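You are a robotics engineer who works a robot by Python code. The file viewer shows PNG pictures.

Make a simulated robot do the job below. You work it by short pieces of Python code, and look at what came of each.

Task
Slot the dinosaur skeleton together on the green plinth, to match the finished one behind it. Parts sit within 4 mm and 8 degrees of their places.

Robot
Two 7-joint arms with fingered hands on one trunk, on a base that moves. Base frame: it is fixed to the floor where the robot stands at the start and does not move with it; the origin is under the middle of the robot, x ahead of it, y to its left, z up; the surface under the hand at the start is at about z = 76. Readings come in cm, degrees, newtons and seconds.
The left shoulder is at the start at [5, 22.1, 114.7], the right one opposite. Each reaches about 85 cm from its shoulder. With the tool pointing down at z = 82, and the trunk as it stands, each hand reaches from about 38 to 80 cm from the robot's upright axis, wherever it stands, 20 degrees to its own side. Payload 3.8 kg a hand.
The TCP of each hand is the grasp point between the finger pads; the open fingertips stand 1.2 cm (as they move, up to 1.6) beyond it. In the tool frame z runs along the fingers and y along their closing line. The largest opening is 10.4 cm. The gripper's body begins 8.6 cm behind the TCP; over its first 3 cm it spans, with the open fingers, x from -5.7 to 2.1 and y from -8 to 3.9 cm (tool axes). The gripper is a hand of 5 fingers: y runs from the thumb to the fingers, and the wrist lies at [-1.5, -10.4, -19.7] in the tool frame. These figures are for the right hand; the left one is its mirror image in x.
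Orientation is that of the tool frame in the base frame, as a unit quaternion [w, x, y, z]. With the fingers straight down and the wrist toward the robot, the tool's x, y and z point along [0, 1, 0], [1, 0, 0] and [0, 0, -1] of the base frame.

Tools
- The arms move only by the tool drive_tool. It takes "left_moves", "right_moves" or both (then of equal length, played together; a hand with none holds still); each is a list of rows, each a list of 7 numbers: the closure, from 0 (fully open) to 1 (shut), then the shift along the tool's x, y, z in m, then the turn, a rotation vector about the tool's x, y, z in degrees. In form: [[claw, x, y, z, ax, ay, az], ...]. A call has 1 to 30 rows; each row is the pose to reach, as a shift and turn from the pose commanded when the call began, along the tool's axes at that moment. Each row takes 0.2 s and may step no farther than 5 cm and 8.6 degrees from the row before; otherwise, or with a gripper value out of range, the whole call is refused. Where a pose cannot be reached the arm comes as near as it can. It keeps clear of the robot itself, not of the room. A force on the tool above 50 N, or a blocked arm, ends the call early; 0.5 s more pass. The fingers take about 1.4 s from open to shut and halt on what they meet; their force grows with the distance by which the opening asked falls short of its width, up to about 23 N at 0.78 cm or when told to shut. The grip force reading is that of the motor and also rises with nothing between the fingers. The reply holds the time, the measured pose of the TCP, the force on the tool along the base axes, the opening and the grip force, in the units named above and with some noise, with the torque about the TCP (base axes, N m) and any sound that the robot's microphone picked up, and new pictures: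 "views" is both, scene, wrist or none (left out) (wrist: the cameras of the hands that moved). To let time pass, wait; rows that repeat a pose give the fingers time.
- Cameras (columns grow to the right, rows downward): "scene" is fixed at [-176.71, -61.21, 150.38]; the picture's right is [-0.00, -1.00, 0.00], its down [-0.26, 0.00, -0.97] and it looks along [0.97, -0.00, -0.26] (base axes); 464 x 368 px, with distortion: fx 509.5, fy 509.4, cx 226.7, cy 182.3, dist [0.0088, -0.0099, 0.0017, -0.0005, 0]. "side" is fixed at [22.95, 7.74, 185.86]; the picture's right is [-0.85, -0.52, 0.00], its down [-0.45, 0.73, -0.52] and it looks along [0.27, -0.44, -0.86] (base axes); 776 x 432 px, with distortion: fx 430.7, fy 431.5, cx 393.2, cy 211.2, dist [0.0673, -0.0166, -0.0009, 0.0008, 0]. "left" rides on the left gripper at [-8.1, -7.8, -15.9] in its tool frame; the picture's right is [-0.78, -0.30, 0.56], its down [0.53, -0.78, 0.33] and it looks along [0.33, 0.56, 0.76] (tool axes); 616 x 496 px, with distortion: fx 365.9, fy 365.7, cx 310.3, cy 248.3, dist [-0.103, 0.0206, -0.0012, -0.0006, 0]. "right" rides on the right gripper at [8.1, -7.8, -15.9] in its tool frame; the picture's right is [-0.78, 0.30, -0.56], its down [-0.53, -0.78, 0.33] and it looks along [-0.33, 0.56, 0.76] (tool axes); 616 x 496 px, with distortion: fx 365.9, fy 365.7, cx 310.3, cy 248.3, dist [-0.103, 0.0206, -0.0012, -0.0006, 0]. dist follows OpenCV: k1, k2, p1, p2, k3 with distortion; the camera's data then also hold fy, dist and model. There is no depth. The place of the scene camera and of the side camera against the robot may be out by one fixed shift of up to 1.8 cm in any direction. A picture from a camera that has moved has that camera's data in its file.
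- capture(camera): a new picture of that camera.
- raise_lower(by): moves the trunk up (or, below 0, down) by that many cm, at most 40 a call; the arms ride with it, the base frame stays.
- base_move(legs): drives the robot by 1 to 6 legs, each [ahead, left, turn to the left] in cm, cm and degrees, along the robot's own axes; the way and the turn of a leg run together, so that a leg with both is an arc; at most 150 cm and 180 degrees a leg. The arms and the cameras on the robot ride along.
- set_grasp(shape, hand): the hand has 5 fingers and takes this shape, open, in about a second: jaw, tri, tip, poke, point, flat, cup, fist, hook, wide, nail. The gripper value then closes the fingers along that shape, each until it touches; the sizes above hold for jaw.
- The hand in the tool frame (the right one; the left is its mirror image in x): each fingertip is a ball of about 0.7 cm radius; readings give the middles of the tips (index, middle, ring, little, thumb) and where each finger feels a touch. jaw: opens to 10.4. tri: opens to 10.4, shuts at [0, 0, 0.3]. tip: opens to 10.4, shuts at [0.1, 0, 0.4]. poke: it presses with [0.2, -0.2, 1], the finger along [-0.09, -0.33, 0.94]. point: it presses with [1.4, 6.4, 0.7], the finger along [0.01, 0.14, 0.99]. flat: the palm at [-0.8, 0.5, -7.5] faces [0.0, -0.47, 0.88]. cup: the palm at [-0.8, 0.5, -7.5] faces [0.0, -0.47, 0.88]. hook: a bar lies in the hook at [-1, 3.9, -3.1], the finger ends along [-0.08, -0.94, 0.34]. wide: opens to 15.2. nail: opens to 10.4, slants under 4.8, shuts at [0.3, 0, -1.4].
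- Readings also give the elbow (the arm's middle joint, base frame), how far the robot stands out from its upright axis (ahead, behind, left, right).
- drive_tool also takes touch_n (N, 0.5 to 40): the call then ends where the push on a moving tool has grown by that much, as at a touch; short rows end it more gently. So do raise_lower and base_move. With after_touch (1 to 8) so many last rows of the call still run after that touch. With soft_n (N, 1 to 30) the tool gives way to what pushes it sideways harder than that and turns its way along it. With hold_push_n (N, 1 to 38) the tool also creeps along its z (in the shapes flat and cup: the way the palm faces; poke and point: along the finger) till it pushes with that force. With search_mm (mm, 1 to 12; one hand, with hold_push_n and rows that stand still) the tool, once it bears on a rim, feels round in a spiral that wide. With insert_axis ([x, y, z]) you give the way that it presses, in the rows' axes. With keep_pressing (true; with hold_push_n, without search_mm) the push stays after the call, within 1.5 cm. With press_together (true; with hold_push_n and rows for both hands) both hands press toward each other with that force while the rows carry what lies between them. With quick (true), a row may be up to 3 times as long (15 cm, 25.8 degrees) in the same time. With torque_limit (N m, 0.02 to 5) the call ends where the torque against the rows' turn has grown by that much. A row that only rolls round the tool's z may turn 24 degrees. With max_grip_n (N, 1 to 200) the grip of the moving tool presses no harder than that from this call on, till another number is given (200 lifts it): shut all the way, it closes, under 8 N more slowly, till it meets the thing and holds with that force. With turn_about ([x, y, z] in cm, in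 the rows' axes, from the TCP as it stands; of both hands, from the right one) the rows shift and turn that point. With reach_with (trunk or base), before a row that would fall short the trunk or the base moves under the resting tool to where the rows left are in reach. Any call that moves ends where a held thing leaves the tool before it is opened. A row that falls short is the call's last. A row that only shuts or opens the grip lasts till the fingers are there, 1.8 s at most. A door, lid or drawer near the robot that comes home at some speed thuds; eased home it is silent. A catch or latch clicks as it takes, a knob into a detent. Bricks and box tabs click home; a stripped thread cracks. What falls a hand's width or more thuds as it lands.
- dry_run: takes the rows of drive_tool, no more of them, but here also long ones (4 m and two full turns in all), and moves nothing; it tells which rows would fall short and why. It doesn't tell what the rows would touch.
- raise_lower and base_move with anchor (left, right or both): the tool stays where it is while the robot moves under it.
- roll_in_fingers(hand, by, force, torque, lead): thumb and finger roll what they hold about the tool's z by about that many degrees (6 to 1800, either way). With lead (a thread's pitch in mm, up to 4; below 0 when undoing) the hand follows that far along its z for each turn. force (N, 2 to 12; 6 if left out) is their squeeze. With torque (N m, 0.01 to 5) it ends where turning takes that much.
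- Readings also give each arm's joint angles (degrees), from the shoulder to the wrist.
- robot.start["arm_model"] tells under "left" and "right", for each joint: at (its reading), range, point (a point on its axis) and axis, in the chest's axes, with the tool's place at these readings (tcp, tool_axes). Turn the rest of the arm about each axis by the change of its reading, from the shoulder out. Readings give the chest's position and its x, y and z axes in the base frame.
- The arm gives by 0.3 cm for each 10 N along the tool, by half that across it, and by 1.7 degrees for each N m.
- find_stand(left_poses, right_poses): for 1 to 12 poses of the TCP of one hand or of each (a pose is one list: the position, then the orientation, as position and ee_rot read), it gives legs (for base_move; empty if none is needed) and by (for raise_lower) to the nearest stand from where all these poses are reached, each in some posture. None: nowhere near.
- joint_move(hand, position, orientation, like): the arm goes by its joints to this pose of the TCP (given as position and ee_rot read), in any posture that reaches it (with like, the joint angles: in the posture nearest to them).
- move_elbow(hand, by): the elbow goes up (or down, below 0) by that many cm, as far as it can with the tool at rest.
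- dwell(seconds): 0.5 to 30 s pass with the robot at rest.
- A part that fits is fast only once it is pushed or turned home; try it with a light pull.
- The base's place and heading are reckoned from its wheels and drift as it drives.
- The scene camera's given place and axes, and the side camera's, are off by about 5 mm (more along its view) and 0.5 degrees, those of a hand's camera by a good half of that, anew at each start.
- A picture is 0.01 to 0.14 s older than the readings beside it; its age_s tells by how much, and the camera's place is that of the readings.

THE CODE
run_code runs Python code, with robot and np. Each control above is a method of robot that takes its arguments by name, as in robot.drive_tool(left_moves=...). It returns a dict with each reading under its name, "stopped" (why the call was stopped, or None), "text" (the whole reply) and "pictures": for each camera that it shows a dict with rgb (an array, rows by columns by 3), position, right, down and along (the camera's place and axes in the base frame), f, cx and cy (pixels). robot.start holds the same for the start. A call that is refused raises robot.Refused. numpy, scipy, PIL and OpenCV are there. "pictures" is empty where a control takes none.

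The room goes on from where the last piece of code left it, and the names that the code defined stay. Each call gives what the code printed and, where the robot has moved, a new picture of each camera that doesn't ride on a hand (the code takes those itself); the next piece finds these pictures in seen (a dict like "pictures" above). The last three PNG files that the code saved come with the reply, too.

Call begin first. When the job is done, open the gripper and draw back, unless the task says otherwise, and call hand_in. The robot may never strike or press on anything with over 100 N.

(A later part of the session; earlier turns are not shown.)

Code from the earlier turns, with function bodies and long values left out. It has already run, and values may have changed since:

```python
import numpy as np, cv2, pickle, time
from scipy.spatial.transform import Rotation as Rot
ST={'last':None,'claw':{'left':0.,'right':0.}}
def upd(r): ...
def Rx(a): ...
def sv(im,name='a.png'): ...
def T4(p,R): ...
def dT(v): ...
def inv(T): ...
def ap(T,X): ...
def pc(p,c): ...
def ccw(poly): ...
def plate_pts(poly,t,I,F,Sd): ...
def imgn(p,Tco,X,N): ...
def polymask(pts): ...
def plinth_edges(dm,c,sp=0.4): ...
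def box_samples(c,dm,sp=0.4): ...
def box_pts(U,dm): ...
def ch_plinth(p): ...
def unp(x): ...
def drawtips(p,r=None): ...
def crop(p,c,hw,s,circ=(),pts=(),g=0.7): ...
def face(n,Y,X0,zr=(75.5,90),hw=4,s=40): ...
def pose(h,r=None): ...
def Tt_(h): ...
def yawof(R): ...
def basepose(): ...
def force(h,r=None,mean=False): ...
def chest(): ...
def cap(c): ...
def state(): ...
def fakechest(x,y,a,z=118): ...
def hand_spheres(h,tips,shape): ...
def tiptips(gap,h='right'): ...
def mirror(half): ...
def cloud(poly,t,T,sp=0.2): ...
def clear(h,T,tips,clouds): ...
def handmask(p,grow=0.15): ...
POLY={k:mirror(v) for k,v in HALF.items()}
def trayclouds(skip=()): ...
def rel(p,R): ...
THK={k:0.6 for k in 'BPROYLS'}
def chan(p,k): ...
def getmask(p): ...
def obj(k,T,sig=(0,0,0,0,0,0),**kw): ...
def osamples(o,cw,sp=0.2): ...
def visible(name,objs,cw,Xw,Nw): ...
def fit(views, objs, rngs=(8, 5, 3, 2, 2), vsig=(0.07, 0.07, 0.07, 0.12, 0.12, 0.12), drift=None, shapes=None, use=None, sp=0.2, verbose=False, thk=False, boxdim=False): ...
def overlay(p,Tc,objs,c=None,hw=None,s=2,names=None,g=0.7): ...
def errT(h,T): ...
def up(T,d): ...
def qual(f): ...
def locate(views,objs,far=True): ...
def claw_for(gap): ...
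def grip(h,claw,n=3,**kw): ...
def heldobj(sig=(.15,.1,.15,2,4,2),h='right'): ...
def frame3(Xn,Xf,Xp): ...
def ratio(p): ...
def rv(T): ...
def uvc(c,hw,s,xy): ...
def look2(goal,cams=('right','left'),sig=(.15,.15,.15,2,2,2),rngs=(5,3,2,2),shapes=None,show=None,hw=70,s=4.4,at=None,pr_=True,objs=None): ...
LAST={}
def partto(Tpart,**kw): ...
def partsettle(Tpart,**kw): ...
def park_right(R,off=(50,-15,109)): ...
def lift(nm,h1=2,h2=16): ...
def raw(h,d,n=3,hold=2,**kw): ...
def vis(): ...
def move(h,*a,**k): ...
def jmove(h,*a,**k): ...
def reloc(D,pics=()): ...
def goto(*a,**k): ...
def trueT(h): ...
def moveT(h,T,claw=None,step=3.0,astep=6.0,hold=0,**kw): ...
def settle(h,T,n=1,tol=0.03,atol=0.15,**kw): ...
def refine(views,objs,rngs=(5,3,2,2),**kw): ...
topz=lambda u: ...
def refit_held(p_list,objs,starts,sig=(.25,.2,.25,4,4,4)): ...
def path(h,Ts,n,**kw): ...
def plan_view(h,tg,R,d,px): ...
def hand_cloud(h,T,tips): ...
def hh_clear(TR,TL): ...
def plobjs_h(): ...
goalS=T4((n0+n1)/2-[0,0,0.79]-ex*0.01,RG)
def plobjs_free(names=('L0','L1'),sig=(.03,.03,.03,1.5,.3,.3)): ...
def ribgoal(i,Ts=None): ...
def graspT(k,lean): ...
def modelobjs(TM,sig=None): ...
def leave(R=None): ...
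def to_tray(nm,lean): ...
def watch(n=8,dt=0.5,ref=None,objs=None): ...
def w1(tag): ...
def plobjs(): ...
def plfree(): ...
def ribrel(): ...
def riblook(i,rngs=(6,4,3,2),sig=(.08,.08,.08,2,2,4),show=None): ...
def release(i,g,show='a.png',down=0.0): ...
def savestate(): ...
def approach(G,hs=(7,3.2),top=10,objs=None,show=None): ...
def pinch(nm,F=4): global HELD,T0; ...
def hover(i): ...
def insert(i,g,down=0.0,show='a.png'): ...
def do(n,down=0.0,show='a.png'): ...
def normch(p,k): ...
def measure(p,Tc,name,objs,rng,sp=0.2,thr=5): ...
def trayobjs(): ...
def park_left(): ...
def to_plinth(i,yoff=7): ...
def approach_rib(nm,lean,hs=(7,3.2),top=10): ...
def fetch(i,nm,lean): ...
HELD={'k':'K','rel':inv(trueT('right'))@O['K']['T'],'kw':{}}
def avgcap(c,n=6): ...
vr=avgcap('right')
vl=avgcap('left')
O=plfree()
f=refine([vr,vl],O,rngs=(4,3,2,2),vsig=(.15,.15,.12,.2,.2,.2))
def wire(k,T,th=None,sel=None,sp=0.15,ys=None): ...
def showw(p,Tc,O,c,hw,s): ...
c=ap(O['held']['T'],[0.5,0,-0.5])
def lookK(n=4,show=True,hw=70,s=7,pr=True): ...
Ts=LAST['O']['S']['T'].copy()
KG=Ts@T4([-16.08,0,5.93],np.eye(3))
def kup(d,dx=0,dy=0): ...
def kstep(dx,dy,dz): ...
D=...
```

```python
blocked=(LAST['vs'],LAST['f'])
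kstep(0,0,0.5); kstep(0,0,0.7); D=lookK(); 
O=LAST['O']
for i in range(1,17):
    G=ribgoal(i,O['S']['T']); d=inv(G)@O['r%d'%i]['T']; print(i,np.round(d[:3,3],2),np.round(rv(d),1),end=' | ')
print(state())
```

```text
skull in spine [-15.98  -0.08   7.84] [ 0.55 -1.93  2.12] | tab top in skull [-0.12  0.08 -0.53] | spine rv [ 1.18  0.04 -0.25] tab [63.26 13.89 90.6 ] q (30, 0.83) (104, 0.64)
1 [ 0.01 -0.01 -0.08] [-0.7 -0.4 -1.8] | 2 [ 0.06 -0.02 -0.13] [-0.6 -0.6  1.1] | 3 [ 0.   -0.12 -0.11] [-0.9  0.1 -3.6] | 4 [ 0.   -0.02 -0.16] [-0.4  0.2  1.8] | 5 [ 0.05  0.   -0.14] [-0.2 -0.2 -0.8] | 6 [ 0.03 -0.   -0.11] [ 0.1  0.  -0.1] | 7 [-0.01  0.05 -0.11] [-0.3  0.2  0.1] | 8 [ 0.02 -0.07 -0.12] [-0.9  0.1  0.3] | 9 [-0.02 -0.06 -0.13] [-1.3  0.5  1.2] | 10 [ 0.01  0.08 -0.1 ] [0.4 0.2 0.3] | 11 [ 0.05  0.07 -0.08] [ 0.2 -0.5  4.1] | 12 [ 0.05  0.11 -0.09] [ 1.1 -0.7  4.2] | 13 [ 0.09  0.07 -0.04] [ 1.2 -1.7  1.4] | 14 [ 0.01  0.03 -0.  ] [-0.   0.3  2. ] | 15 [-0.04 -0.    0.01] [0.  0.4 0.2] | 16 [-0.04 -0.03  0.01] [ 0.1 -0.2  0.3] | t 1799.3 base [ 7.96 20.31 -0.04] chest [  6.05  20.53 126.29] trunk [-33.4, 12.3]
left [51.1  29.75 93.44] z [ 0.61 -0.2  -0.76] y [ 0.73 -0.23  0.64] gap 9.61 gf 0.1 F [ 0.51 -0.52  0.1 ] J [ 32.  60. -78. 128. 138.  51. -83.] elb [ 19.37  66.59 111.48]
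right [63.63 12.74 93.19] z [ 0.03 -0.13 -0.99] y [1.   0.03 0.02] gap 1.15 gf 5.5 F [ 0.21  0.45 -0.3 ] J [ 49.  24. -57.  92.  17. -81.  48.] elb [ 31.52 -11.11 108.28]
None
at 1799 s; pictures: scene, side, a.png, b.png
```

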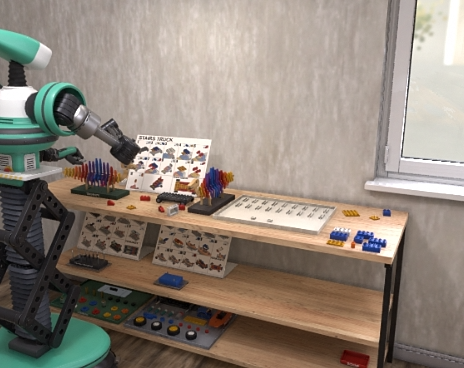

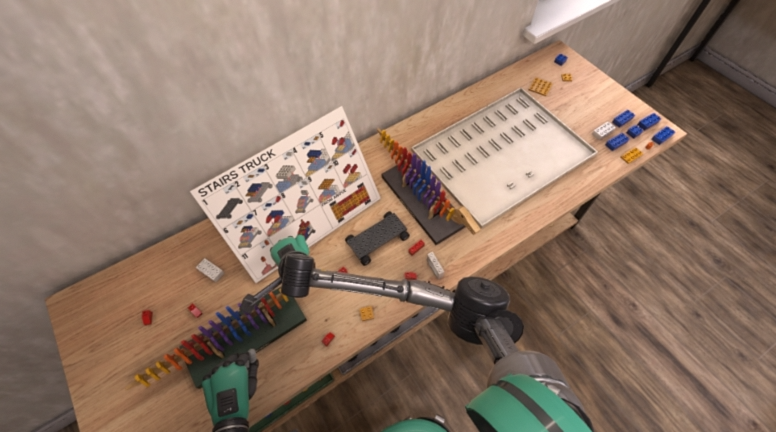

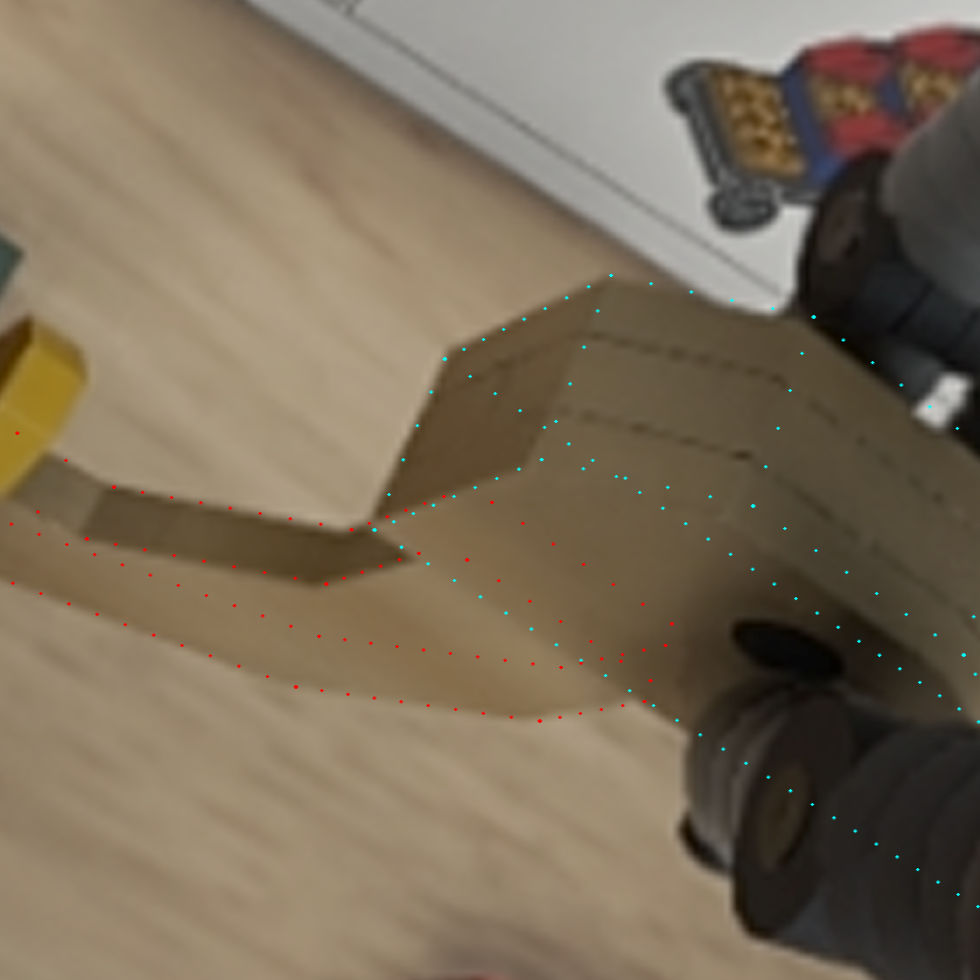

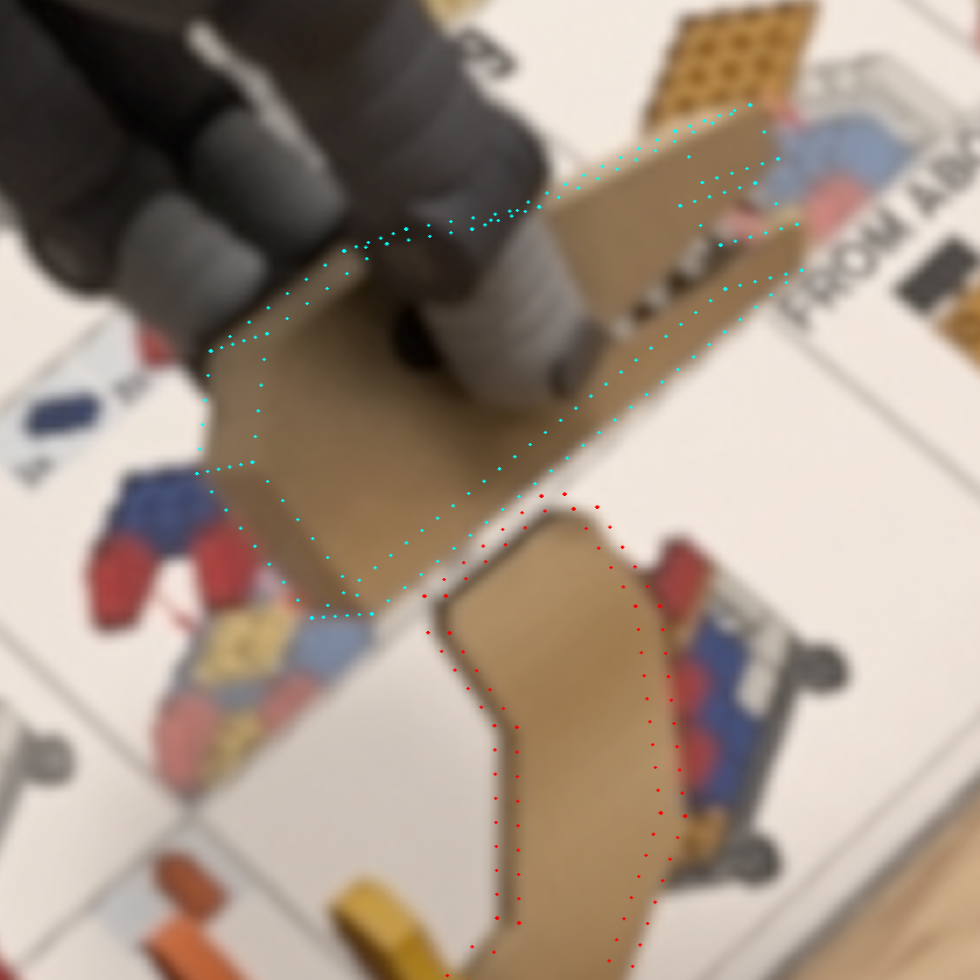

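```python
A=trueT('right'); moveT('right',up(A,2.3),step=0.5,hold=1)
D=lookK(n=8,show=False)
vr,vl=LAST['vs']; f=LAST['f']; O=LAST['O']
c=pc(vr,ap(inv(f['Tc'][0]),ap(O['held']['T'],[[1.0,0,0]])))[0]; print(c)
im=crop(vr,c,62,9,g=1.0).astype(np.float32)
lo,hi=np.percentile(im,[8,88]); im=np.clip((im-lo)/(hi-lo),0,1)*255
sv(im.astype(np.uint8),'a.png')
sv(showw(vr,f['Tc'][0],O,ap(O['held']['T'],[1.0,0,0]),62,9),'b.png')
import inspect
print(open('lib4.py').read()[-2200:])
```

```text
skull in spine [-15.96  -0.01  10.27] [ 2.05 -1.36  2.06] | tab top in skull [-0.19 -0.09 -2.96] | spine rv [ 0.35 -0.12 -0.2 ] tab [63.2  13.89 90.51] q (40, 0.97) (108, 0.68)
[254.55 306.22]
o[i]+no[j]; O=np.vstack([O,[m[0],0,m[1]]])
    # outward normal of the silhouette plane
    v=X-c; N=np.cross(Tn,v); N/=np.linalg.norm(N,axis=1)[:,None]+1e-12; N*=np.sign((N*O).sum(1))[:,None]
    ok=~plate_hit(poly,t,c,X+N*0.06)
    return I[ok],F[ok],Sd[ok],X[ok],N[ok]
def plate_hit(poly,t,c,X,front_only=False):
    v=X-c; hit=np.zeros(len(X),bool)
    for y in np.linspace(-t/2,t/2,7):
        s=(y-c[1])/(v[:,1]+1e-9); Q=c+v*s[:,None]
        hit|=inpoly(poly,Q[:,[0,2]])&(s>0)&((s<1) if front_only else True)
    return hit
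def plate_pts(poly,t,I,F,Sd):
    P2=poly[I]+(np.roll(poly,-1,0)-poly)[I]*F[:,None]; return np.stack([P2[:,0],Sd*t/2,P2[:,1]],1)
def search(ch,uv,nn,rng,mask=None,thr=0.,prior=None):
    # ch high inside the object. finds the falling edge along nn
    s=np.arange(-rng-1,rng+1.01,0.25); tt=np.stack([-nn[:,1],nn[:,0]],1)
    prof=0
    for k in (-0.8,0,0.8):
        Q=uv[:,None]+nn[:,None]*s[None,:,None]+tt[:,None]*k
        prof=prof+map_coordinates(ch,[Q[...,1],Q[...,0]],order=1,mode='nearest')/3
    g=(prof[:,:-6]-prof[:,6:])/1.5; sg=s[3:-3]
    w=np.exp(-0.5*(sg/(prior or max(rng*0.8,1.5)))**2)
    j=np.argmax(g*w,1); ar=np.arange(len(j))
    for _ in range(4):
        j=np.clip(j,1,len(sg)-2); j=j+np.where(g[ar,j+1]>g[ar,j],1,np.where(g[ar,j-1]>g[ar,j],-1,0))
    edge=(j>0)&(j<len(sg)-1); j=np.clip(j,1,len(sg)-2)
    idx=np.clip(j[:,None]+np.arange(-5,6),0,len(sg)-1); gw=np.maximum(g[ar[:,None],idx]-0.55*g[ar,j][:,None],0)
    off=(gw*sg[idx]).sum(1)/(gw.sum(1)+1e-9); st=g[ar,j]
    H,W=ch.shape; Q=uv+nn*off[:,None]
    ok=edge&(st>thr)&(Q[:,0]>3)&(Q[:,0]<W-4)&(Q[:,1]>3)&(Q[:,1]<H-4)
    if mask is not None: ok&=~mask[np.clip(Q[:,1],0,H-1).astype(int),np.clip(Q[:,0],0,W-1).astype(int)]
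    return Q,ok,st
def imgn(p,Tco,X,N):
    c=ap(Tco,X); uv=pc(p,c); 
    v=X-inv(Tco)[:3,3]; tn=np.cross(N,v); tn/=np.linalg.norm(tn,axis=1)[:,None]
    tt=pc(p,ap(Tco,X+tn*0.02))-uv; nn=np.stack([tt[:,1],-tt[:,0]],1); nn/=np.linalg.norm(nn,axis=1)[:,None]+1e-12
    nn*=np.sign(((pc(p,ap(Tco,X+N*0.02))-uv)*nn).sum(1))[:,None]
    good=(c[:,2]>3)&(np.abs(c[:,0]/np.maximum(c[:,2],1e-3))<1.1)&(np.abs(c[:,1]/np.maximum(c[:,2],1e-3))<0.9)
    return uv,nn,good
at 1802 s; pictures: scene, side, a.png, b.png
```

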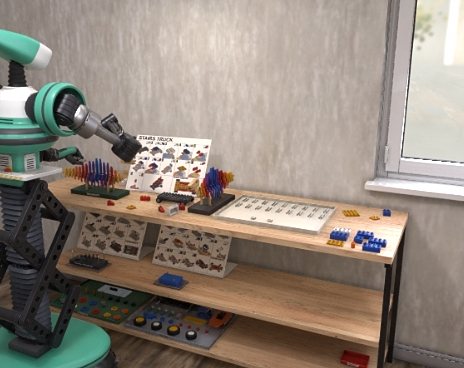

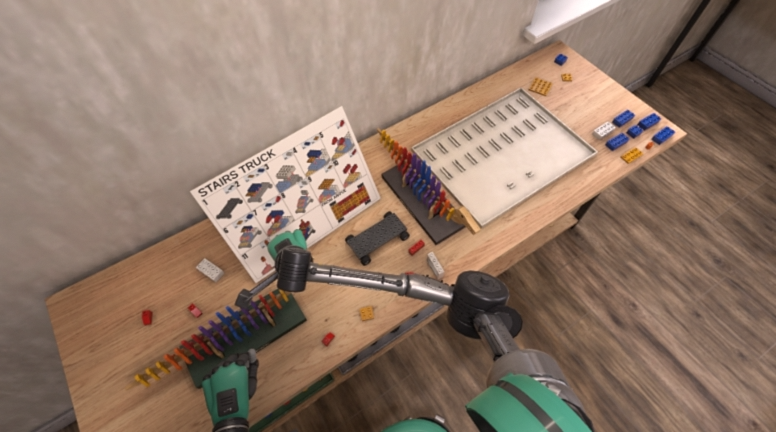

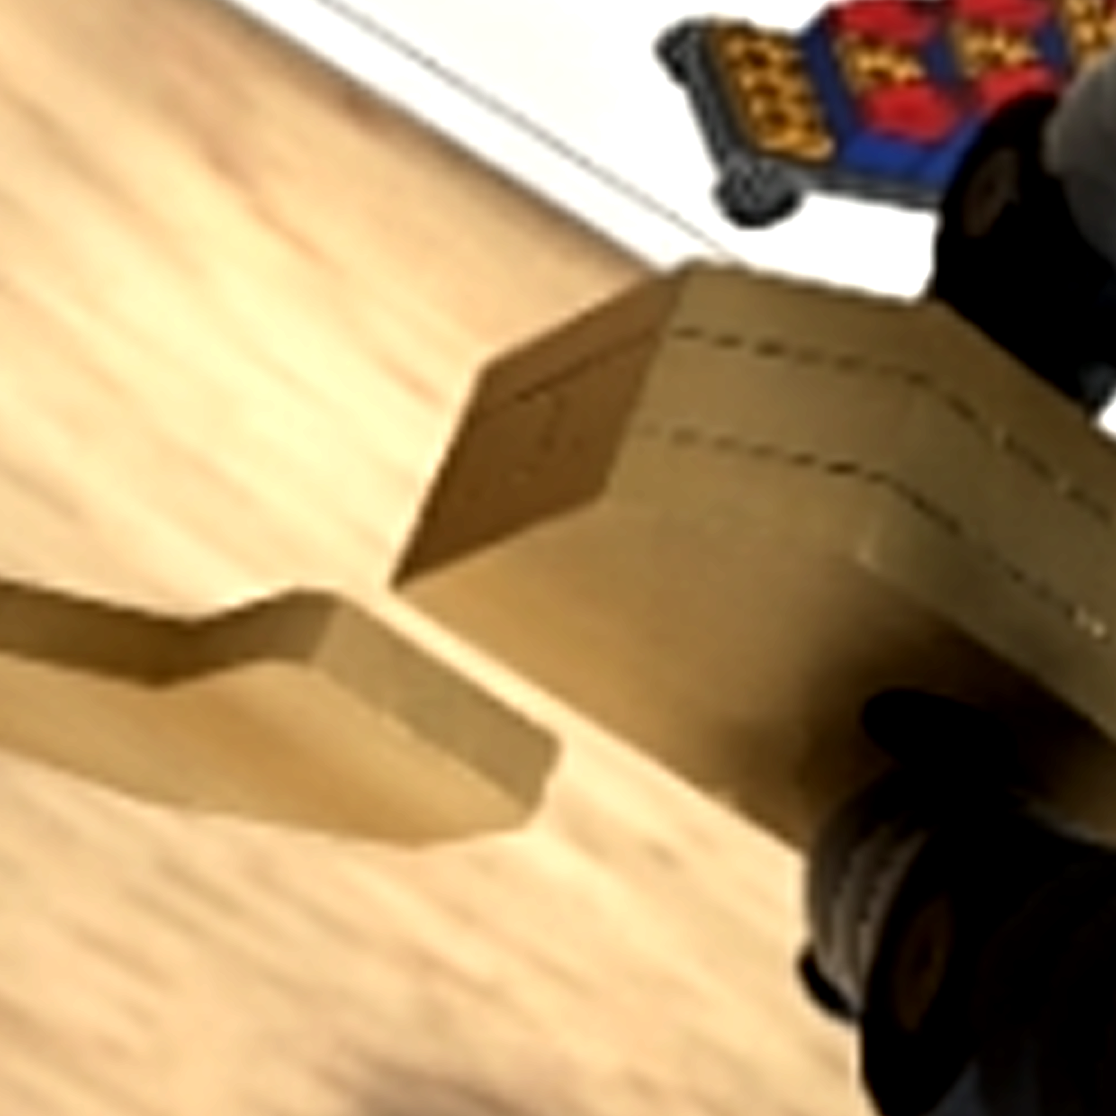

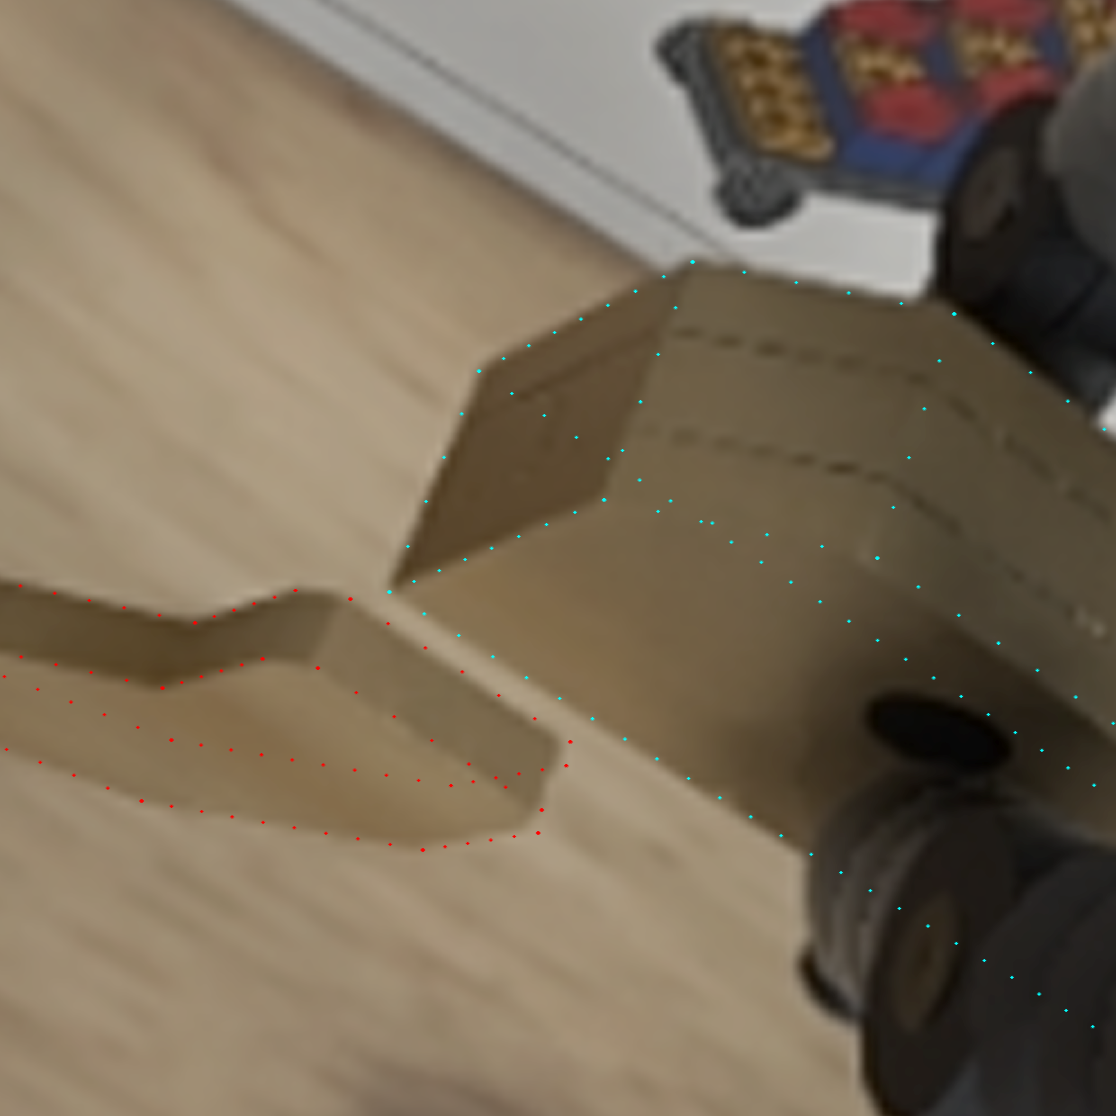

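```python
from scipy.ndimage import map_coordinates,gaussian_filter
from scipy.optimize import least_squares
def lum(p):
    if 'ch_lum' not in p:
        g=(p['rgb'].astype(np.float32)/255)**2.2; p['ch_lum']=g@np.array([.2,.5,.3],np.float32)
    return p['ch_lum']
def edgepts(p,Tc,T,a,b,sign,rng=2.5,n=2,lo=.12,hi=.88):
    # a,b: object-frame ends. returns list (Xobj, measured uv, normal, strength); sign 0 = either polarity
    a=np.array(a,float); b=np.array(b,float); out=[]; Ti=inv(Tc)@T; im=lum(p)
    for j in range(n):
        us=lo+(hi-lo)*(j+np.linspace(0,1,14))/n; X=a+(b-a)*us[:,None]; uv=pc(p,ap(Ti,X))
        t=uv[-1]-uv[0]; t/=np.linalg.norm(t); nn=np.array([t[1],-t[0]])
        s=np.arange(-rng-2,rng+2.01,0.1); Q=uv[:,None]+nn*s[None,:,None]
        pr=map_coordinates(im,[Q[...,1],Q[...,0]],order=3,mode='nearest').mean(0)
        g=np.gradient(gaussian_filter(pr,3)); m=np.abs(s)<=rng
        gg=np.abs(g) if sign==0 else g*sign
        k=np.argmax(np.where(m,gg*np.exp(-.5*(s/(rng*1.2))**2),-1)); gs=g*np.sign(g[k])
        while 0<k<len(s)-1 and gs[k+1]>gs[k]: k+=1
        while 0<k<len(s)-1 and gs[k-1]>gs[k]: k-=1
        w=np.maximum(gs-0.6*gs[k],0)*(np.abs(s-s[k])<1.3); off=(w*s).sum()/w.sum()
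        Xm=X.mean(0); um=pc(p,ap(Ti,Xm[None]))[0]
        out.append((Xm,um+nn*off,nn,off,g[k]/pr[k]*10))
    return out
tK=1.55/2; tS=0.55/2
def v3(q,y): return [q[0],y,q[1]]
PK=np.array(POLY['K'],float); PN={'a':(-13.54,3.35),'b':(-14.92,5.38),'c':(-14.88,6.9),'d':(-15.11,7.3),'e':(-17.1,7.32),'f':(-17.36,6.92),'g':(-17.34,5.39),'h':(-16.12,2.99),'i':(-13.5,1.23),'j':(-12.57,3.18)}
KE={'bot':(v3(PK[1],tK),v3((-1.3,-0.03),tK),3),'cb':(v3(PK[1],tK),v3(PK[1],-tK),2),'bf':(v3(PK[1],-tK),v3(PK[2],-tK),2),'bn':(v3(PK[1],tK),v3(PK[2],tK),2),'ct':(v3(PK[2],tK),v3(PK[2],-tK),2),'sf':(v3(PK[2],-tK),v3(PK[3],-tK),2)}
NE={'sf':(v3(PN['a'],-tS),v3(PN['b'],-tS),2),'sn':(v3(PN['a'],tS),v3(PN['b'],tS),2),'bf':(v3(PN['b'],-tS),v3(PN['c'],-tS),1),'bn':(v3(PN['b'],tS),v3(PN['c'],tS),1),
    'tf':(v3(PN['d'],-tS),v3(PN['e'],-tS),2),'tn':(v3(PN['d'],tS),v3(PN['e'],tS),2),'cd':(v3(PN['d'],tS),v3(PN['d'],-tS),1),'ce':(v3(PN['e'],tS),v3(PN['e'],-tS),1),'ca':(v3(PN['a'],tS),v3(PN['a'],-tS),1),
    'fn':(v3(PN['f'],tS),v3(PN['g'],tS),1),'un':(v3(PN['g'],tS),v3(PN['h'],tS),2),'u2':(v3(PN['h'],tS),v3(PN['i'],tS),2)}
Tc=f['Tc'][0]
for nm,E,T in (('K',KE,O['held']['T']),('N',NE,O['S']['T'])):
    for k,(a,b,n) in E.items():
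        print(nm,k,[(round(float(e[3]),2),round(float(e[4]),2)) for e in edgepts(vr,Tc,T,a,b,0,n=n)])
HOV=dict(vs=LAST['vs'],f=f,O=O,T=trueT('right'))
print(O['held']['T'],O['S']['T'],Tc)
```

```text
K bot [(-0.4, -0.5), (-0.45, -0.54), (-0.6, -0.75)]
K cb [(0.34, 1.11), (0.09, 1.08)]
K bf [(0.55, 0.79), (0.66, 0.72)]
K bn [(0.07, -0.76), (0.2, -0.64)]
K ct [(0.22, -0.39), (0.05, -0.3)]
K sf [(0.95, 0.86), (0.95, 1.02)]
N sf [(0.46, 0.95), (0.31, 1.04)]
N sn [(-0.03, -0.73), (-0.2, -0.68)]
N bf [(0.27, 1.09)]
N bn [(-0.19, -0.73)]
N tf [(-0.05, 0.65), (-0.17, 0.74)]
N tn [(-0.26, -0.24), (-0.34, -0.33)]
N cd [(1.0, -0.35)]
N ce [(0.49, -0.57)]
N ca [(0.71, 0.51)]
N fn [(-0.51, 0.42)]
N un [(0.1, 0.38), (0.13, 0.33)]
N u2 [(0.26, 0.35), (0.29, 0.56)]
[[-0.06 -1.    0.04 63.22]
 [ 1.   -0.06 -0.02 14.  ]
 [ 0.03  0.04  1.   93.48]
 [ 0.    0.    0.    1.  ]] [[-0.02 -1.    0.01 62.81]
 [ 1.   -0.02 -0.   29.98]
 [ 0.    0.01  1.   83.25]
 [ 0.    0.    0.    1.  ]] [[  0.31  -0.76   0.58  54.98]
 [ -0.68  -0.6   -0.42  23.33]
 [  0.67  -0.26  -0.7  110.35]
 [  0.     0.     0.     1.  ]]
at 1802 s; pictures: none, as the robot has not moved
```

```python
def collect(p,Tc,T,E,keys,rng=2.5):
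    out=[]
    for k in keys:
        a,b,n=E[k]
        for j,e in enumerate(edgepts(p,Tc,T,a,b,0,rng=rng,n=n)):
            u=np.dot(e[0]-np.array(a),np.array(b)-np.array(a))/np.sum((np.array(b)-np.array(a))**2)
            out.append((k,u,e[1],e[2],e[3]))
    return out
def resid(p,Tc,T,E,obs):
    X=np.array([np.array(E[k][0])+(np.array(E[k][1])-np.array(E[k][0]))*u for k,u,*_ in obs])
    uv=pc(p,ap(inv(Tc)@T,X)); return ((uv-np.array([o[2] for o in obs]))*np.array([o[3] for o in obs])).sum(1)
def mkKE(P,t):
    return {'bot':(v3(P[1],t),v3((-1.3,P[1][1]),t),3),'cb':(v3(P[1],t),v3(P[1],-t),2),'bf':(v3(P[1],-t),v3(P[2],-t),2),'bn':(v3(P[1],t),v3(P[2],t),2),'ct':(v3(P[2],t),v3(P[2],-t),2),'sf':(v3(P[2],-t),v3(P[3],-t),2),
            'botL':(v3(P[1],t),v3((-4.6,P[1][1]),t),4)}
def mkNE(P,t):
    return {'sf':(v3(P['a'],-t),v3(P['b'],-t),2),'sn':(v3(P['a'],t),v3(P['b'],t),2),'bf':(v3(P['b'],-t),v3(P['c'],-t),1),'bn':(v3(P['b'],t),v3(P['c'],t),1),
    'tf':(v3(P['d'],-t),v3(P['e'],-t),2),'tn':(v3(P['d'],t),v3(P['e'],t),2),'cd':(v3(P['d'],t),v3(P['d'],-t),1),'ce':(v3(P['e'],t),v3(P['e'],-t),1),'ca':(v3(P['a'],t),v3(P['a'],-t),1),
    'fn':(v3(P['f'],t),v3(P['g'],t),1),'un':(v3(P['g'],t),v3(P['h'],t),2),'u2':(v3(P['h'],t),v3(P['i'],t),2),'ff':(v3(P['f'],-t),v3(P['g'],-t),1),'bnf':(v3(P['b'],t),v3(P['c'],t),1)}
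KE=mkKE(PK,tK); NE=mkNE(PN,tS)
TK=O['held']['T']; TS=O['S']['T']; Tl=f['Tc'][1]
print('left view');
for k in ['botL','bf','bn']: print('K',k,[(round(float(e[3]),2),round(float(e[4]),2)) for e in edgepts(vl,Tl,TK,KE[k][0],KE[k][1],0,n=KE[k][2])])
for k in ['tf','sf','bf','fn','un','u2']: print('N',k,[(round(float(e[3]),2),round(float(e[4]),2)) for e in edgepts(vl,Tl,TS,NE[k][0],NE[k][1],0,n=NE[k][2])])
def backp(p,Tc,uv,T,z):
    # intersect pixel ray with plane z in frame T
    r=least_squares(lambda q: pc(p,ap(inv(Tc)@T,np.array([[q[0],q[1],z]])))[0]-uv,[0 if T is not TS else -16,0]); return r.x
for k in ['tf','tn','cd','ce']: print(k,[backp(vr,Tc,o[2],TS,7.25) for o in collect(vr,Tc,TS,NE,[k])])
for k in ['bot','cb']: print(k,[backp(vr,Tc,o[2],TK,-0.03) for o in collect(vr,Tc,TK,KE,[k])])
sv(showw(vl,Tl,O,ap(TK,[-1,0,-1.3]),70,7),'a.png')
```

```text
left view
K botL [(-0.57, -0.53), (-0.34, -0.54), (-0.29, -0.27), (-0.06, -0.54)]
K bf [(-0.28, 0.72), (-0.27, 0.65)]
K bn [(-0.45, -0.4), (-0.48, -0.29)]
N tf [(-0.6, 0.31), (0.48, 0.36)]
N sf [(0.7, 0.6), (0.54, 0.6)]
N bf [(0.25, 0.66)]
N fn [(-0.17, 0.32)]
N un [(-0.53, -0.4), (-0.43, -0.5)]
N u2 [(0.19, 0.25), (-0.01, 0.49)]
tf [array([-15.75,  -0.3 ]), array([-16.51,  -0.29])]
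tn [array([-15.75,   0.27]), array([-16.51,   0.27])]
cd [array([-15.07,  -0.01])]
ce [array([-17.1 ,  -0.02])]
bot [array([1.19, 0.8 ]), array([0.36, 0.8 ]), array([-0.48,  0.81])]
cb [array([2.02, 0.3 ]), array([ 2.01, -0.29])]
at 1802 s; pictures: a.png
```

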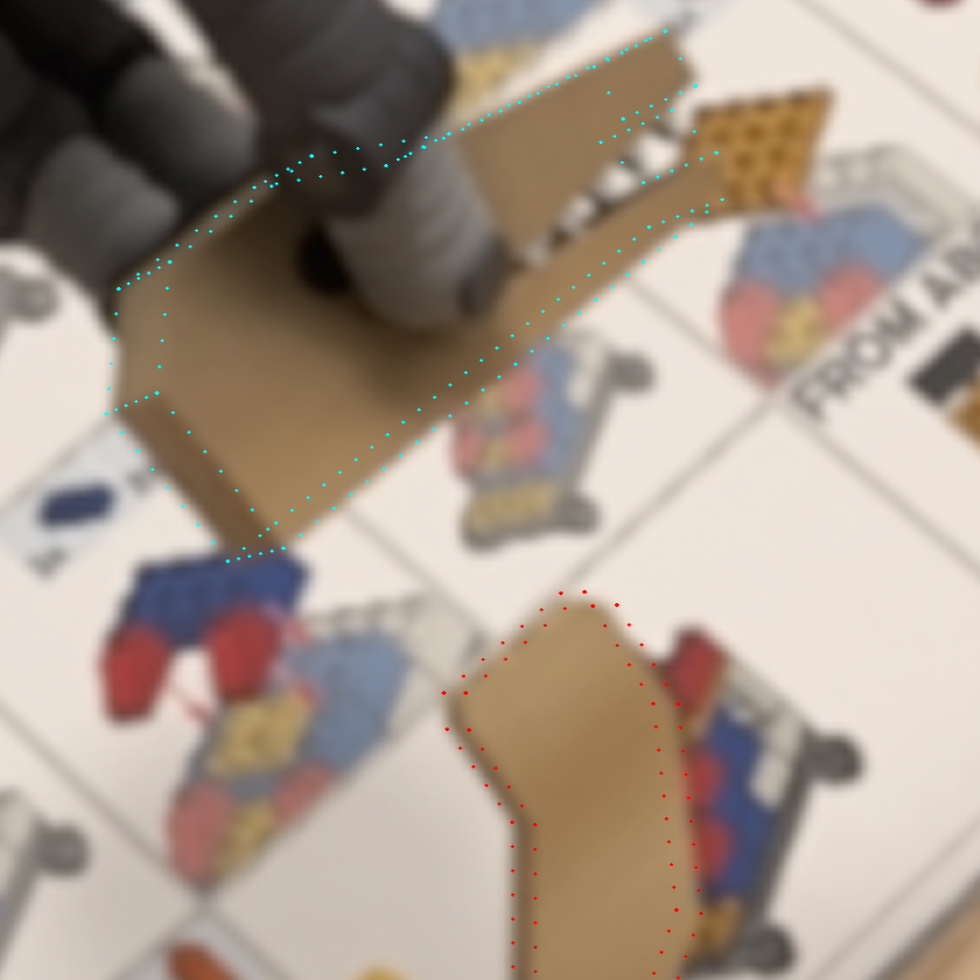

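```python
KR=['bot','cb','bf','bn','ct','sf']; KL=['botL','bf','bn']
NR=['sf','sn','bf','bn','tf','tn','cd','ce','ca','fn','un','u2']; NL=['sf','bf','fn','un','u2']
FINE=dict(PK=PK.copy(),tK=0.79,PN={k:np.array(v,float) for k,v in PN.items()},tS=0.28)
FINE['PN']['d'][1]=7.27; FINE['PN']['e'][1]=7.27
def fine(vs,Tcs,TK,TS,kr=KR,kl=KL,nr=NR,nl=NL,shape=False,pr=True,sK=(.2,.2,.2,1.2,2,2),sN=(.15,.15,.15,.5,.3,.15)):
    TK=TK.copy(); TS=TS.copy(); keys='abcdefghi'
    for it in range(3):
        KE=mkKE(FINE['PK'],FINE['tK']); NE=mkNE(FINE['PN'],FINE['tS'])
        ob=[collect(vs[0],Tcs[0],TK,KE,kr,rng=2.5 if it==0 else 1.5),collect(vs[1],Tcs[1],TK,KE,kl,rng=2.5 if it==0 else 1.5),collect(vs[0],Tcs[0],TS,NE,nr,rng=2.5 if it==0 else 1.5),collect(vs[1],Tcs[1],TS,NE,nl,rng=2.5 if it==0 else 1.5)]
        if it==0: TK0=TK.copy(); TS0=TS.copy(); x=np.zeros(12+(6+18 if shape else 0)); F0=dict(PK=FINE['PK'].copy(),tK=FINE['tK'],PN={k:v.copy() for k,v in FINE['PN'].items()},tS=FINE['tS'])
        pv=T4([-16,0,6],np.eye(3))
        def mk(x):
            A=TK0@dT(x[:6]); B=TS0@pv@dT(x[6:12])@inv(pv); P=F0['PK'].copy(); t=F0['tK']; N={k:v.copy() for k,v in F0['PN'].items()}; ts=F0['tS']
            if shape:
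                P[2]+=x[12:14]; P[3]+=x[14:16]; t+=x[16]; ts+=x[17]
                for i,k in enumerate(keys): N[k]=N[k]+x[18+2*i:20+2*i]
            return A,B,P,t,N,ts
        sg=np.array(list(sK)+list(sN)+([.05]*4+[.02,.01]+[.04]*18 if shape else []))
        def res(x,full=False):
            A,B,P,t,N,ts=mk(x); ke=mkKE(P,t); ne=mkNE(N,ts)
            r=[resid(vs[0],Tcs[0],A,ke,ob[0])/0.12,resid(vs[1],Tcs[1],A,ke,ob[1])/0.2,resid(vs[0],Tcs[0],B,ne,ob[2])/0.12,resid(vs[1],Tcs[1],B,ne,ob[3])/0.2]
            if full: return r
            r=np.concatenate(r); r=r/np.sqrt(np.sqrt(1+(r/2)**2))
            return np.concatenate([r,x/sg])
        s=least_squares(res,x,x_scale=sg,diff_step=None); x=s.x; TK,TS,P,t,N,ts=mk(x)
        if shape: FINE.update(PK=P,tK=t,PN=N,tS=ts)
    top=ap(TS,np.array(v3((FINE['PN']['d']+FINE['PN']['e'])/2,0))); pk=ap(TK,[0,0,FINE['PK'][1][1]])
    Rg=KG[:3,:3]@Rx(-rv(inv(goalS)@KG)[0]); off=Rg.T@(pk-top); rot=rv(inv(TS)@TK)
    if pr: print('pocket-tab',np.round(off,3),'rot',rot,'tab',np.round(top,3),'rms',[round(float(np.sqrt(np.mean(r**2))),1) for r in res(x,True)])
    return dict(TK=TK,TS=TS,off=off,rot=rot,top=top,pk=pk,ob=ob,res=res(x,True))
g=fine([vr,vl],f['Tc'],TK,TS,shape=True)
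print(FINE)
g=fine([vr,vl],f['Tc'],g['TK'],g['TS']); print([np.round(r,1) for r in g['res']]); print(rv(inv(goalS)@g['TK']),rv(inv(goalS)@g['TS']))
```

```text
pocket-tab [ 0.08 -0.05  2.9 ] rot [ 2.27 -0.42  1.21] tab [63.19 13.91 90.51] rms [0.5, 1.3, 0.8, 0.8]
{'PK': array([[-5.17, -0.03],
       [ 2.  , -0.03],
       [ 2.18,  2.35],
       [ 1.18,  3.43],
       [-0.98,  3.42],
       [-2.59,  2.65],
       [-5.71,  2.03],
       [-5.66,  1.27],
       [-5.23,  1.21],
       [-5.43,  0.47]]), 'tK': np.float64(0.812267370056116), 'PN': {'a': array([-13.52,   3.38]), 'b': array([-14.94,   5.38]), 'c': array([-14.91,   6.9 ]), 'd': array([-15.09,   7.27]), 'e': array([-17.12,   7.27]), 'f': array([-17.34,   6.92]), 'g': array([-17.32,   5.39]), 'h': array([-16.12,   2.97]), 'i': array([-13.51,   1.22]), 'j': array([-12.57,   3.18])}, 'tS': np.float64(0.28678788106857755)}
pocket-tab [ 0.08 -0.05  2.9 ] rot [ 2.27 -0.4   1.2 ] tab [63.19 13.9  90.51] rms [0.5, 1.3, 0.7, 0.8]
[array([ 0.1, -0.3,  0.3, -1. ,  0.1, -0.4, -0.9,  0.2, -0.4, -0.3,  0.3, -0. ,  0.3]), array([-0.2, -0.6, -0.1,  0. ,  1.6,  1.5,  2. ,  2.3]), array([-1. , -0.2,  0.3,  1.1, -0.4,  1.1,  0.4,  1. , -0.9, -0.5, -0.1,  0.1,  0.1,  1.8, -0.8, -0.4,  0.2,  0.2]), array([-0.3, -0.4, -0.2, -1.8,  0.6,  0.7, -1.1, -0.2])]
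[ 2.73 -0.57  1.03] [ 0.46 -0.16 -0.17]
at 1802 s; pictures: none, as the robot has not moved
```

```python
def lookF(g,n=5,kr=KR,kl=KL,nr=NR,nl=NL,show=False,whole=True,**kw):
    upd(robot.dwell(seconds=0.6))
    vr=avgcap('right',n); vl=avgcap('left',n)
    O=plfree(); O['held']=heldobj((.12,.12,.12,1,1.5,1))
    f=refine([vr,vl],O,rngs=(4,3,2,2),vsig=(.15,.15,.12,.2,.2,.2),sp=0.2)
    TK0=trueT('right')@HELD['rel']; TK0[:3,3]=0.5*(TK0[:3,3]+O['held']['T'][:3,3])
    h=fine([vr,vl],f['Tc'],TK0,g['TS'],kr,kl,nr,nl,**kw)
    HELD['rel']=inv(trueT('right'))@h['TK']; h['vs']=[vr,vl]; h['f']=f; h['O']=O
    if show:
        O2={'held':{'T':h['TK']},'S':{'T':h['TS']}}
        sv(showw(vr,f['Tc'][0],O2,ap(h['TK'],[1.2,0,0]),70,7),'a.png'); sv(showw(vl,f['Tc'][1],O2,ap(h['TK'],[-.5,0,0]),70,7),'b.png')
    return h
HELD['rel']=inv(trueT('right'))@g['TK']
POLY['K']=FINE['PK'].copy(); THK['K']=1.6
def kgo(g,gap,dx=0,dy=0,rot=True,step=0.4):
    R=g['TS'][:3,:3] if rot else g['TK'][:3,:3]; Rg=goalS[:3,:3]
    pk=g['top']+Rg@np.array([dx,dy,gap]); T=T4(pk-R@np.array([0,0,FINE['PK'][1][1]]),R)
    return partto(T,step=step,astep=1,hold=1)
kgo(g,2.9); g=lookF(g)
g=lookF(g)
kgo(g,2.9); g=lookF(g)
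```

```text
pocket-tab [-0.06  0.01  2.87] rot [ 0.01  0.12 -0.02] tab [63.2  13.91 90.51] rms [3.3, 1.2, 0.8, 0.9]
pocket-tab [-0.05  0.01  2.88] rot [-0.21 -0.23  0.04] tab [63.21 13.9  90.5 ] rms [3.7, 0.8, 0.8, 0.9]
pocket-tab [ 0.05 -0.11  2.97] rot [-1.06 -1.45 -0.8 ] tab [63.22 13.9  90.49] rms [1.2, 1.3, 0.9, 0.9]
at 1805 s; pictures: scene, side
```

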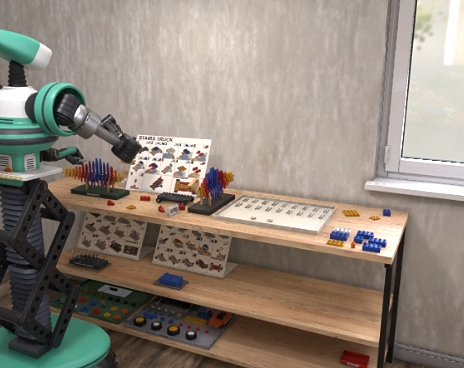

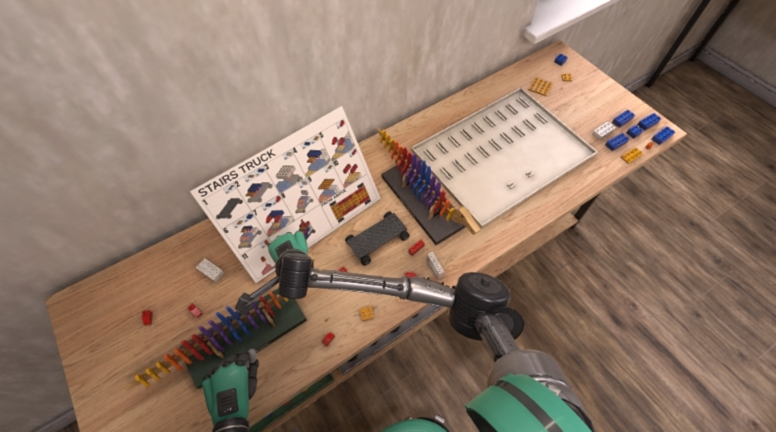

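```python
print([np.round(r,1) for r in g['res']])
def enh(p,c,hw=62,s=6):
    im=crop(p,c,hw,s,g=1.0).astype(np.float32); lo,hi=np.percentile(im,[8,92]); return (np.clip((im-lo)/(hi-lo),0,1)*255).astype(np.uint8)
sv(np.hstack([enh(HOV['vs'][0],(255,306)),enh(g['vs'][0],(255,306))]),'a.png')
O2={'held':{'T':g['TK']},'S':{'T':g['TS']}}
sv(showw(g['vs'][0],g['f']['Tc'][0],O2,ap(g['TK'],[1.2,0,0]),62,8),'b.png')
# skull edges in the right camera, against the hover pose held fixed in the camera
KE=mkKE(FINE['PK'],FINE['tK'])
g0=fine(HOV['vs'],HOV['f']['Tc'],HOV['O']['held']['T'],HOV['O']['S']['T'])
Kc=inv(HOV['f']['Tc'][0])@g0['TK']
for nm,p in (('hov',HOV['vs'][0]),('now',g['vs'][0]),('new',cap('right')),('new',cap('right'))):
    print(nm,[(k,np.round([o[4] for o in collect(p,np.eye(4),Kc,KE,[k],rng=2)],2).tolist()) for k in KR])
```

```text
[array([-0. , -0.1,  0.4, -1.2,  0.5, -0.4, -1. ,  0.5, -0.6, -0.3,  4. ,  0.2,  0.3]), array([ 0.9,  0.2, -0.6, -0.7,  0.1, -0.4,  0.7,  3.3]), array([-1.5, -2. ,  0.9,  0.2, -0.4,  2. ,  0.1,  0.7, -0.2,  0.2,  0. ,  0.1,  0.7,  0.3,  0.2,  0.4, -0.7, -0.2]), array([-0.3, -0.4, -1.1, -0.7,  0.8,  0.8, -1.6, -0.6])]
pocket-tab [ 0.08 -0.05  2.9 ] rot [ 2.27 -0.42  1.21] tab [63.19 13.91 90.51] rms [0.5, 1.3, 0.8, 0.8]
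hov [('bot', [-0.01, 0.04, -0.03]), ('cb', [0.12, -0.02]), ('bf', [0.04, 0.11]), ('bn', [-0.03, 0.06]), ('ct', [0.03, -0.04]), ('sf', [0.0, -0.03])]
now [('bot', [0.74, 0.4, 0.03]), ('cb', [0.71, 0.34]), ('bf', [0.69, 0.26]), ('bn', [0.92, 0.6]), ('ct', [-0.62, 3.06]), ('sf', [0.17, -0.17])]
new [('bot', [0.74, 0.39, 0.02]), ('cb', [0.71, 0.34]), ('bf', [0.68, 0.26]), ('bn', [0.92, 0.62]), ('ct', [-0.57, 3.02]), ('sf', [0.17, -0.18])]
new [('bot', [0.74, 0.41, 0.03]), ('cb', [0.71, 0.33]), ('bf', [0.7, 0.27]), ('bn', [0.94, 0.57]), ('ct', [-0.64, 3.09]), ('sf', [0.17, -0.17])]
at 1805 s; pictures: a.png, b.png
```

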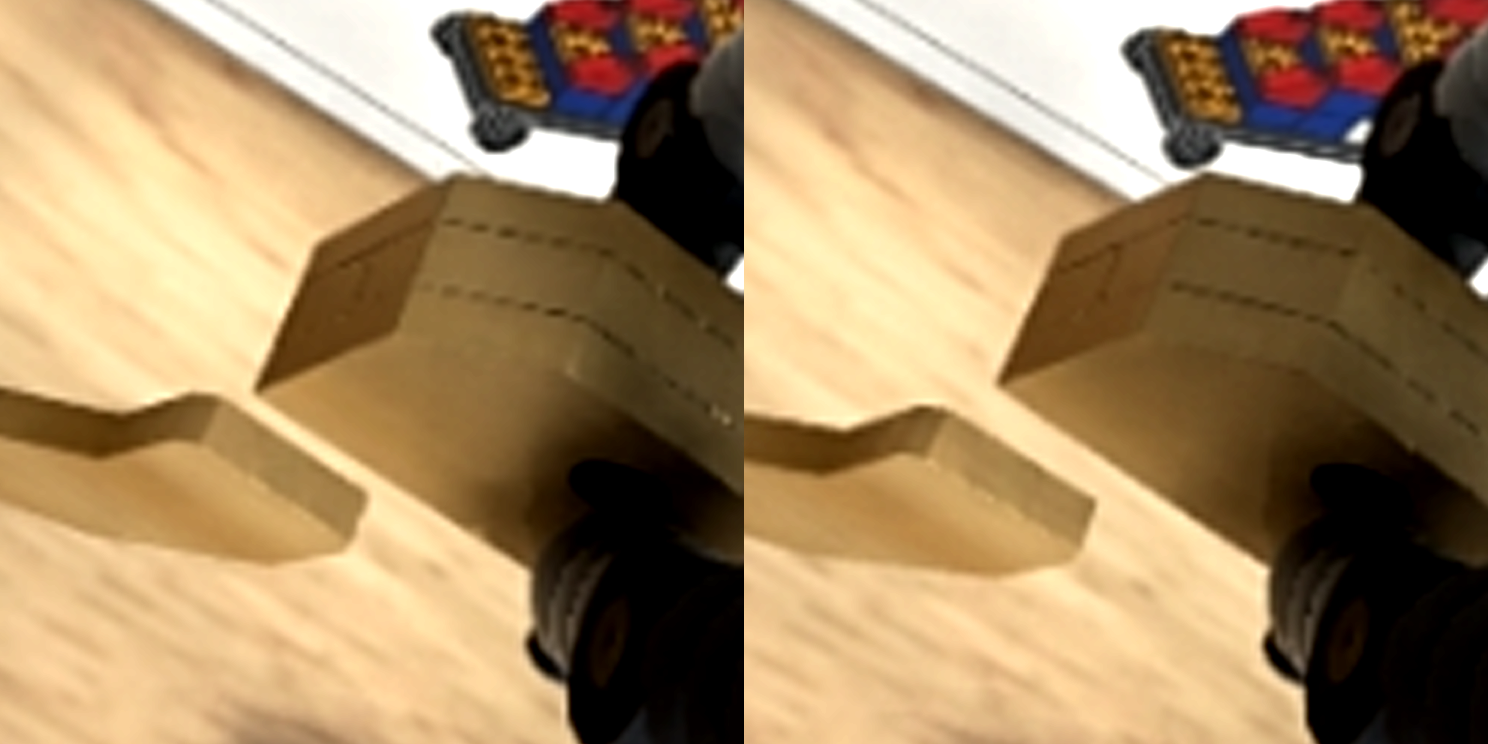

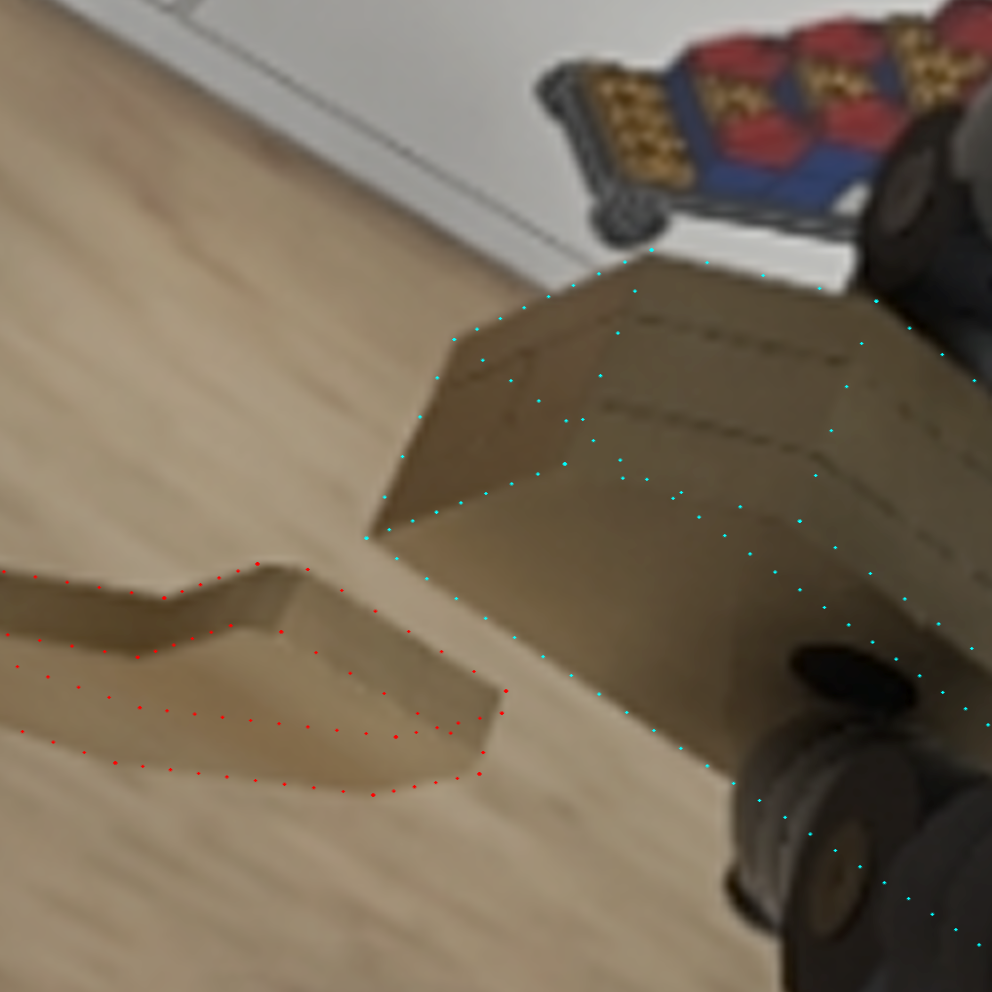

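```python
KR=['bot','cb','bf','bn','sf']
g=lookF(g,kr=KR); g=lookF(g,kr=KR)
def kmove(d,drot=None,piv=None):
    A=trueT('right'); Rg=goalS[:3,:3]; M=T4(Rg@np.array(d,float),np.eye(3))
    if drot is not None:
        Rw=Rg@Rot.from_rotvec(drot,degrees=True).as_matrix()@Rg.T; M=M@T4(piv,np.eye(3))@T4([0,0,0],Rw)@T4(-piv,np.eye(3))
    return moveT('right',M@A,step=0.25,astep=0.5,hold=1)
for i in range(3):
    o=g['off']; print('cmd',-o[:2]); kmove([-o[0],-o[1],0],-g['rot']*0.7 if i==0 else None,g['pk']); g=lookF(g,kr=KR); print('   elbow',ST['last']['right_elbow'],ST['last']['right_finger_gap'],ST['last']['right_finger_force'])
```

```text
pocket-tab [ 0.04 -0.11  2.96] rot [-1.12 -1.1  -0.82] tab [63.22 13.9  90.49] rms [0.5, 1.3, 0.9, 0.9]
pocket-tab [ 0.04 -0.11  2.97] rot [-1.02 -1.06 -0.59] tab [63.23 13.9  90.48] rms [0.5, 1.3, 0.8, 0.8]
cmd [-0.03  0.11]
pocket-tab [0.03 0.08 2.96] rot [-0.37 -0.15  1.03] tab [63.23 13.9  90.47] rms [0.6, 1.2, 0.7, 0.8]
   elbow [24.31, -23.88, 109.19] 1.38 5.4
cmd [-0.03 -0.08]
pocket-tab [0.05 0.05 2.93] rot [-0.5  -0.26  0.2 ] tab [63.22 13.89 90.49] rms [0.5, 0.4, 0.7, 0.9]
   elbow [24.31, -23.88, 109.19] 1.39 5.7
cmd [-0.05 -0.05]
pocket-tab [ 0.   -0.1   2.99] rot [-0.62 -0.31  0.14] tab [63.21 13.91 90.48] rms [0.6, 0.7, 0.8, 0.8]
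   elbow [24.17, -24.08, 108.89] 1.39 5.2
at 1810 s; pictures: scene, side
```

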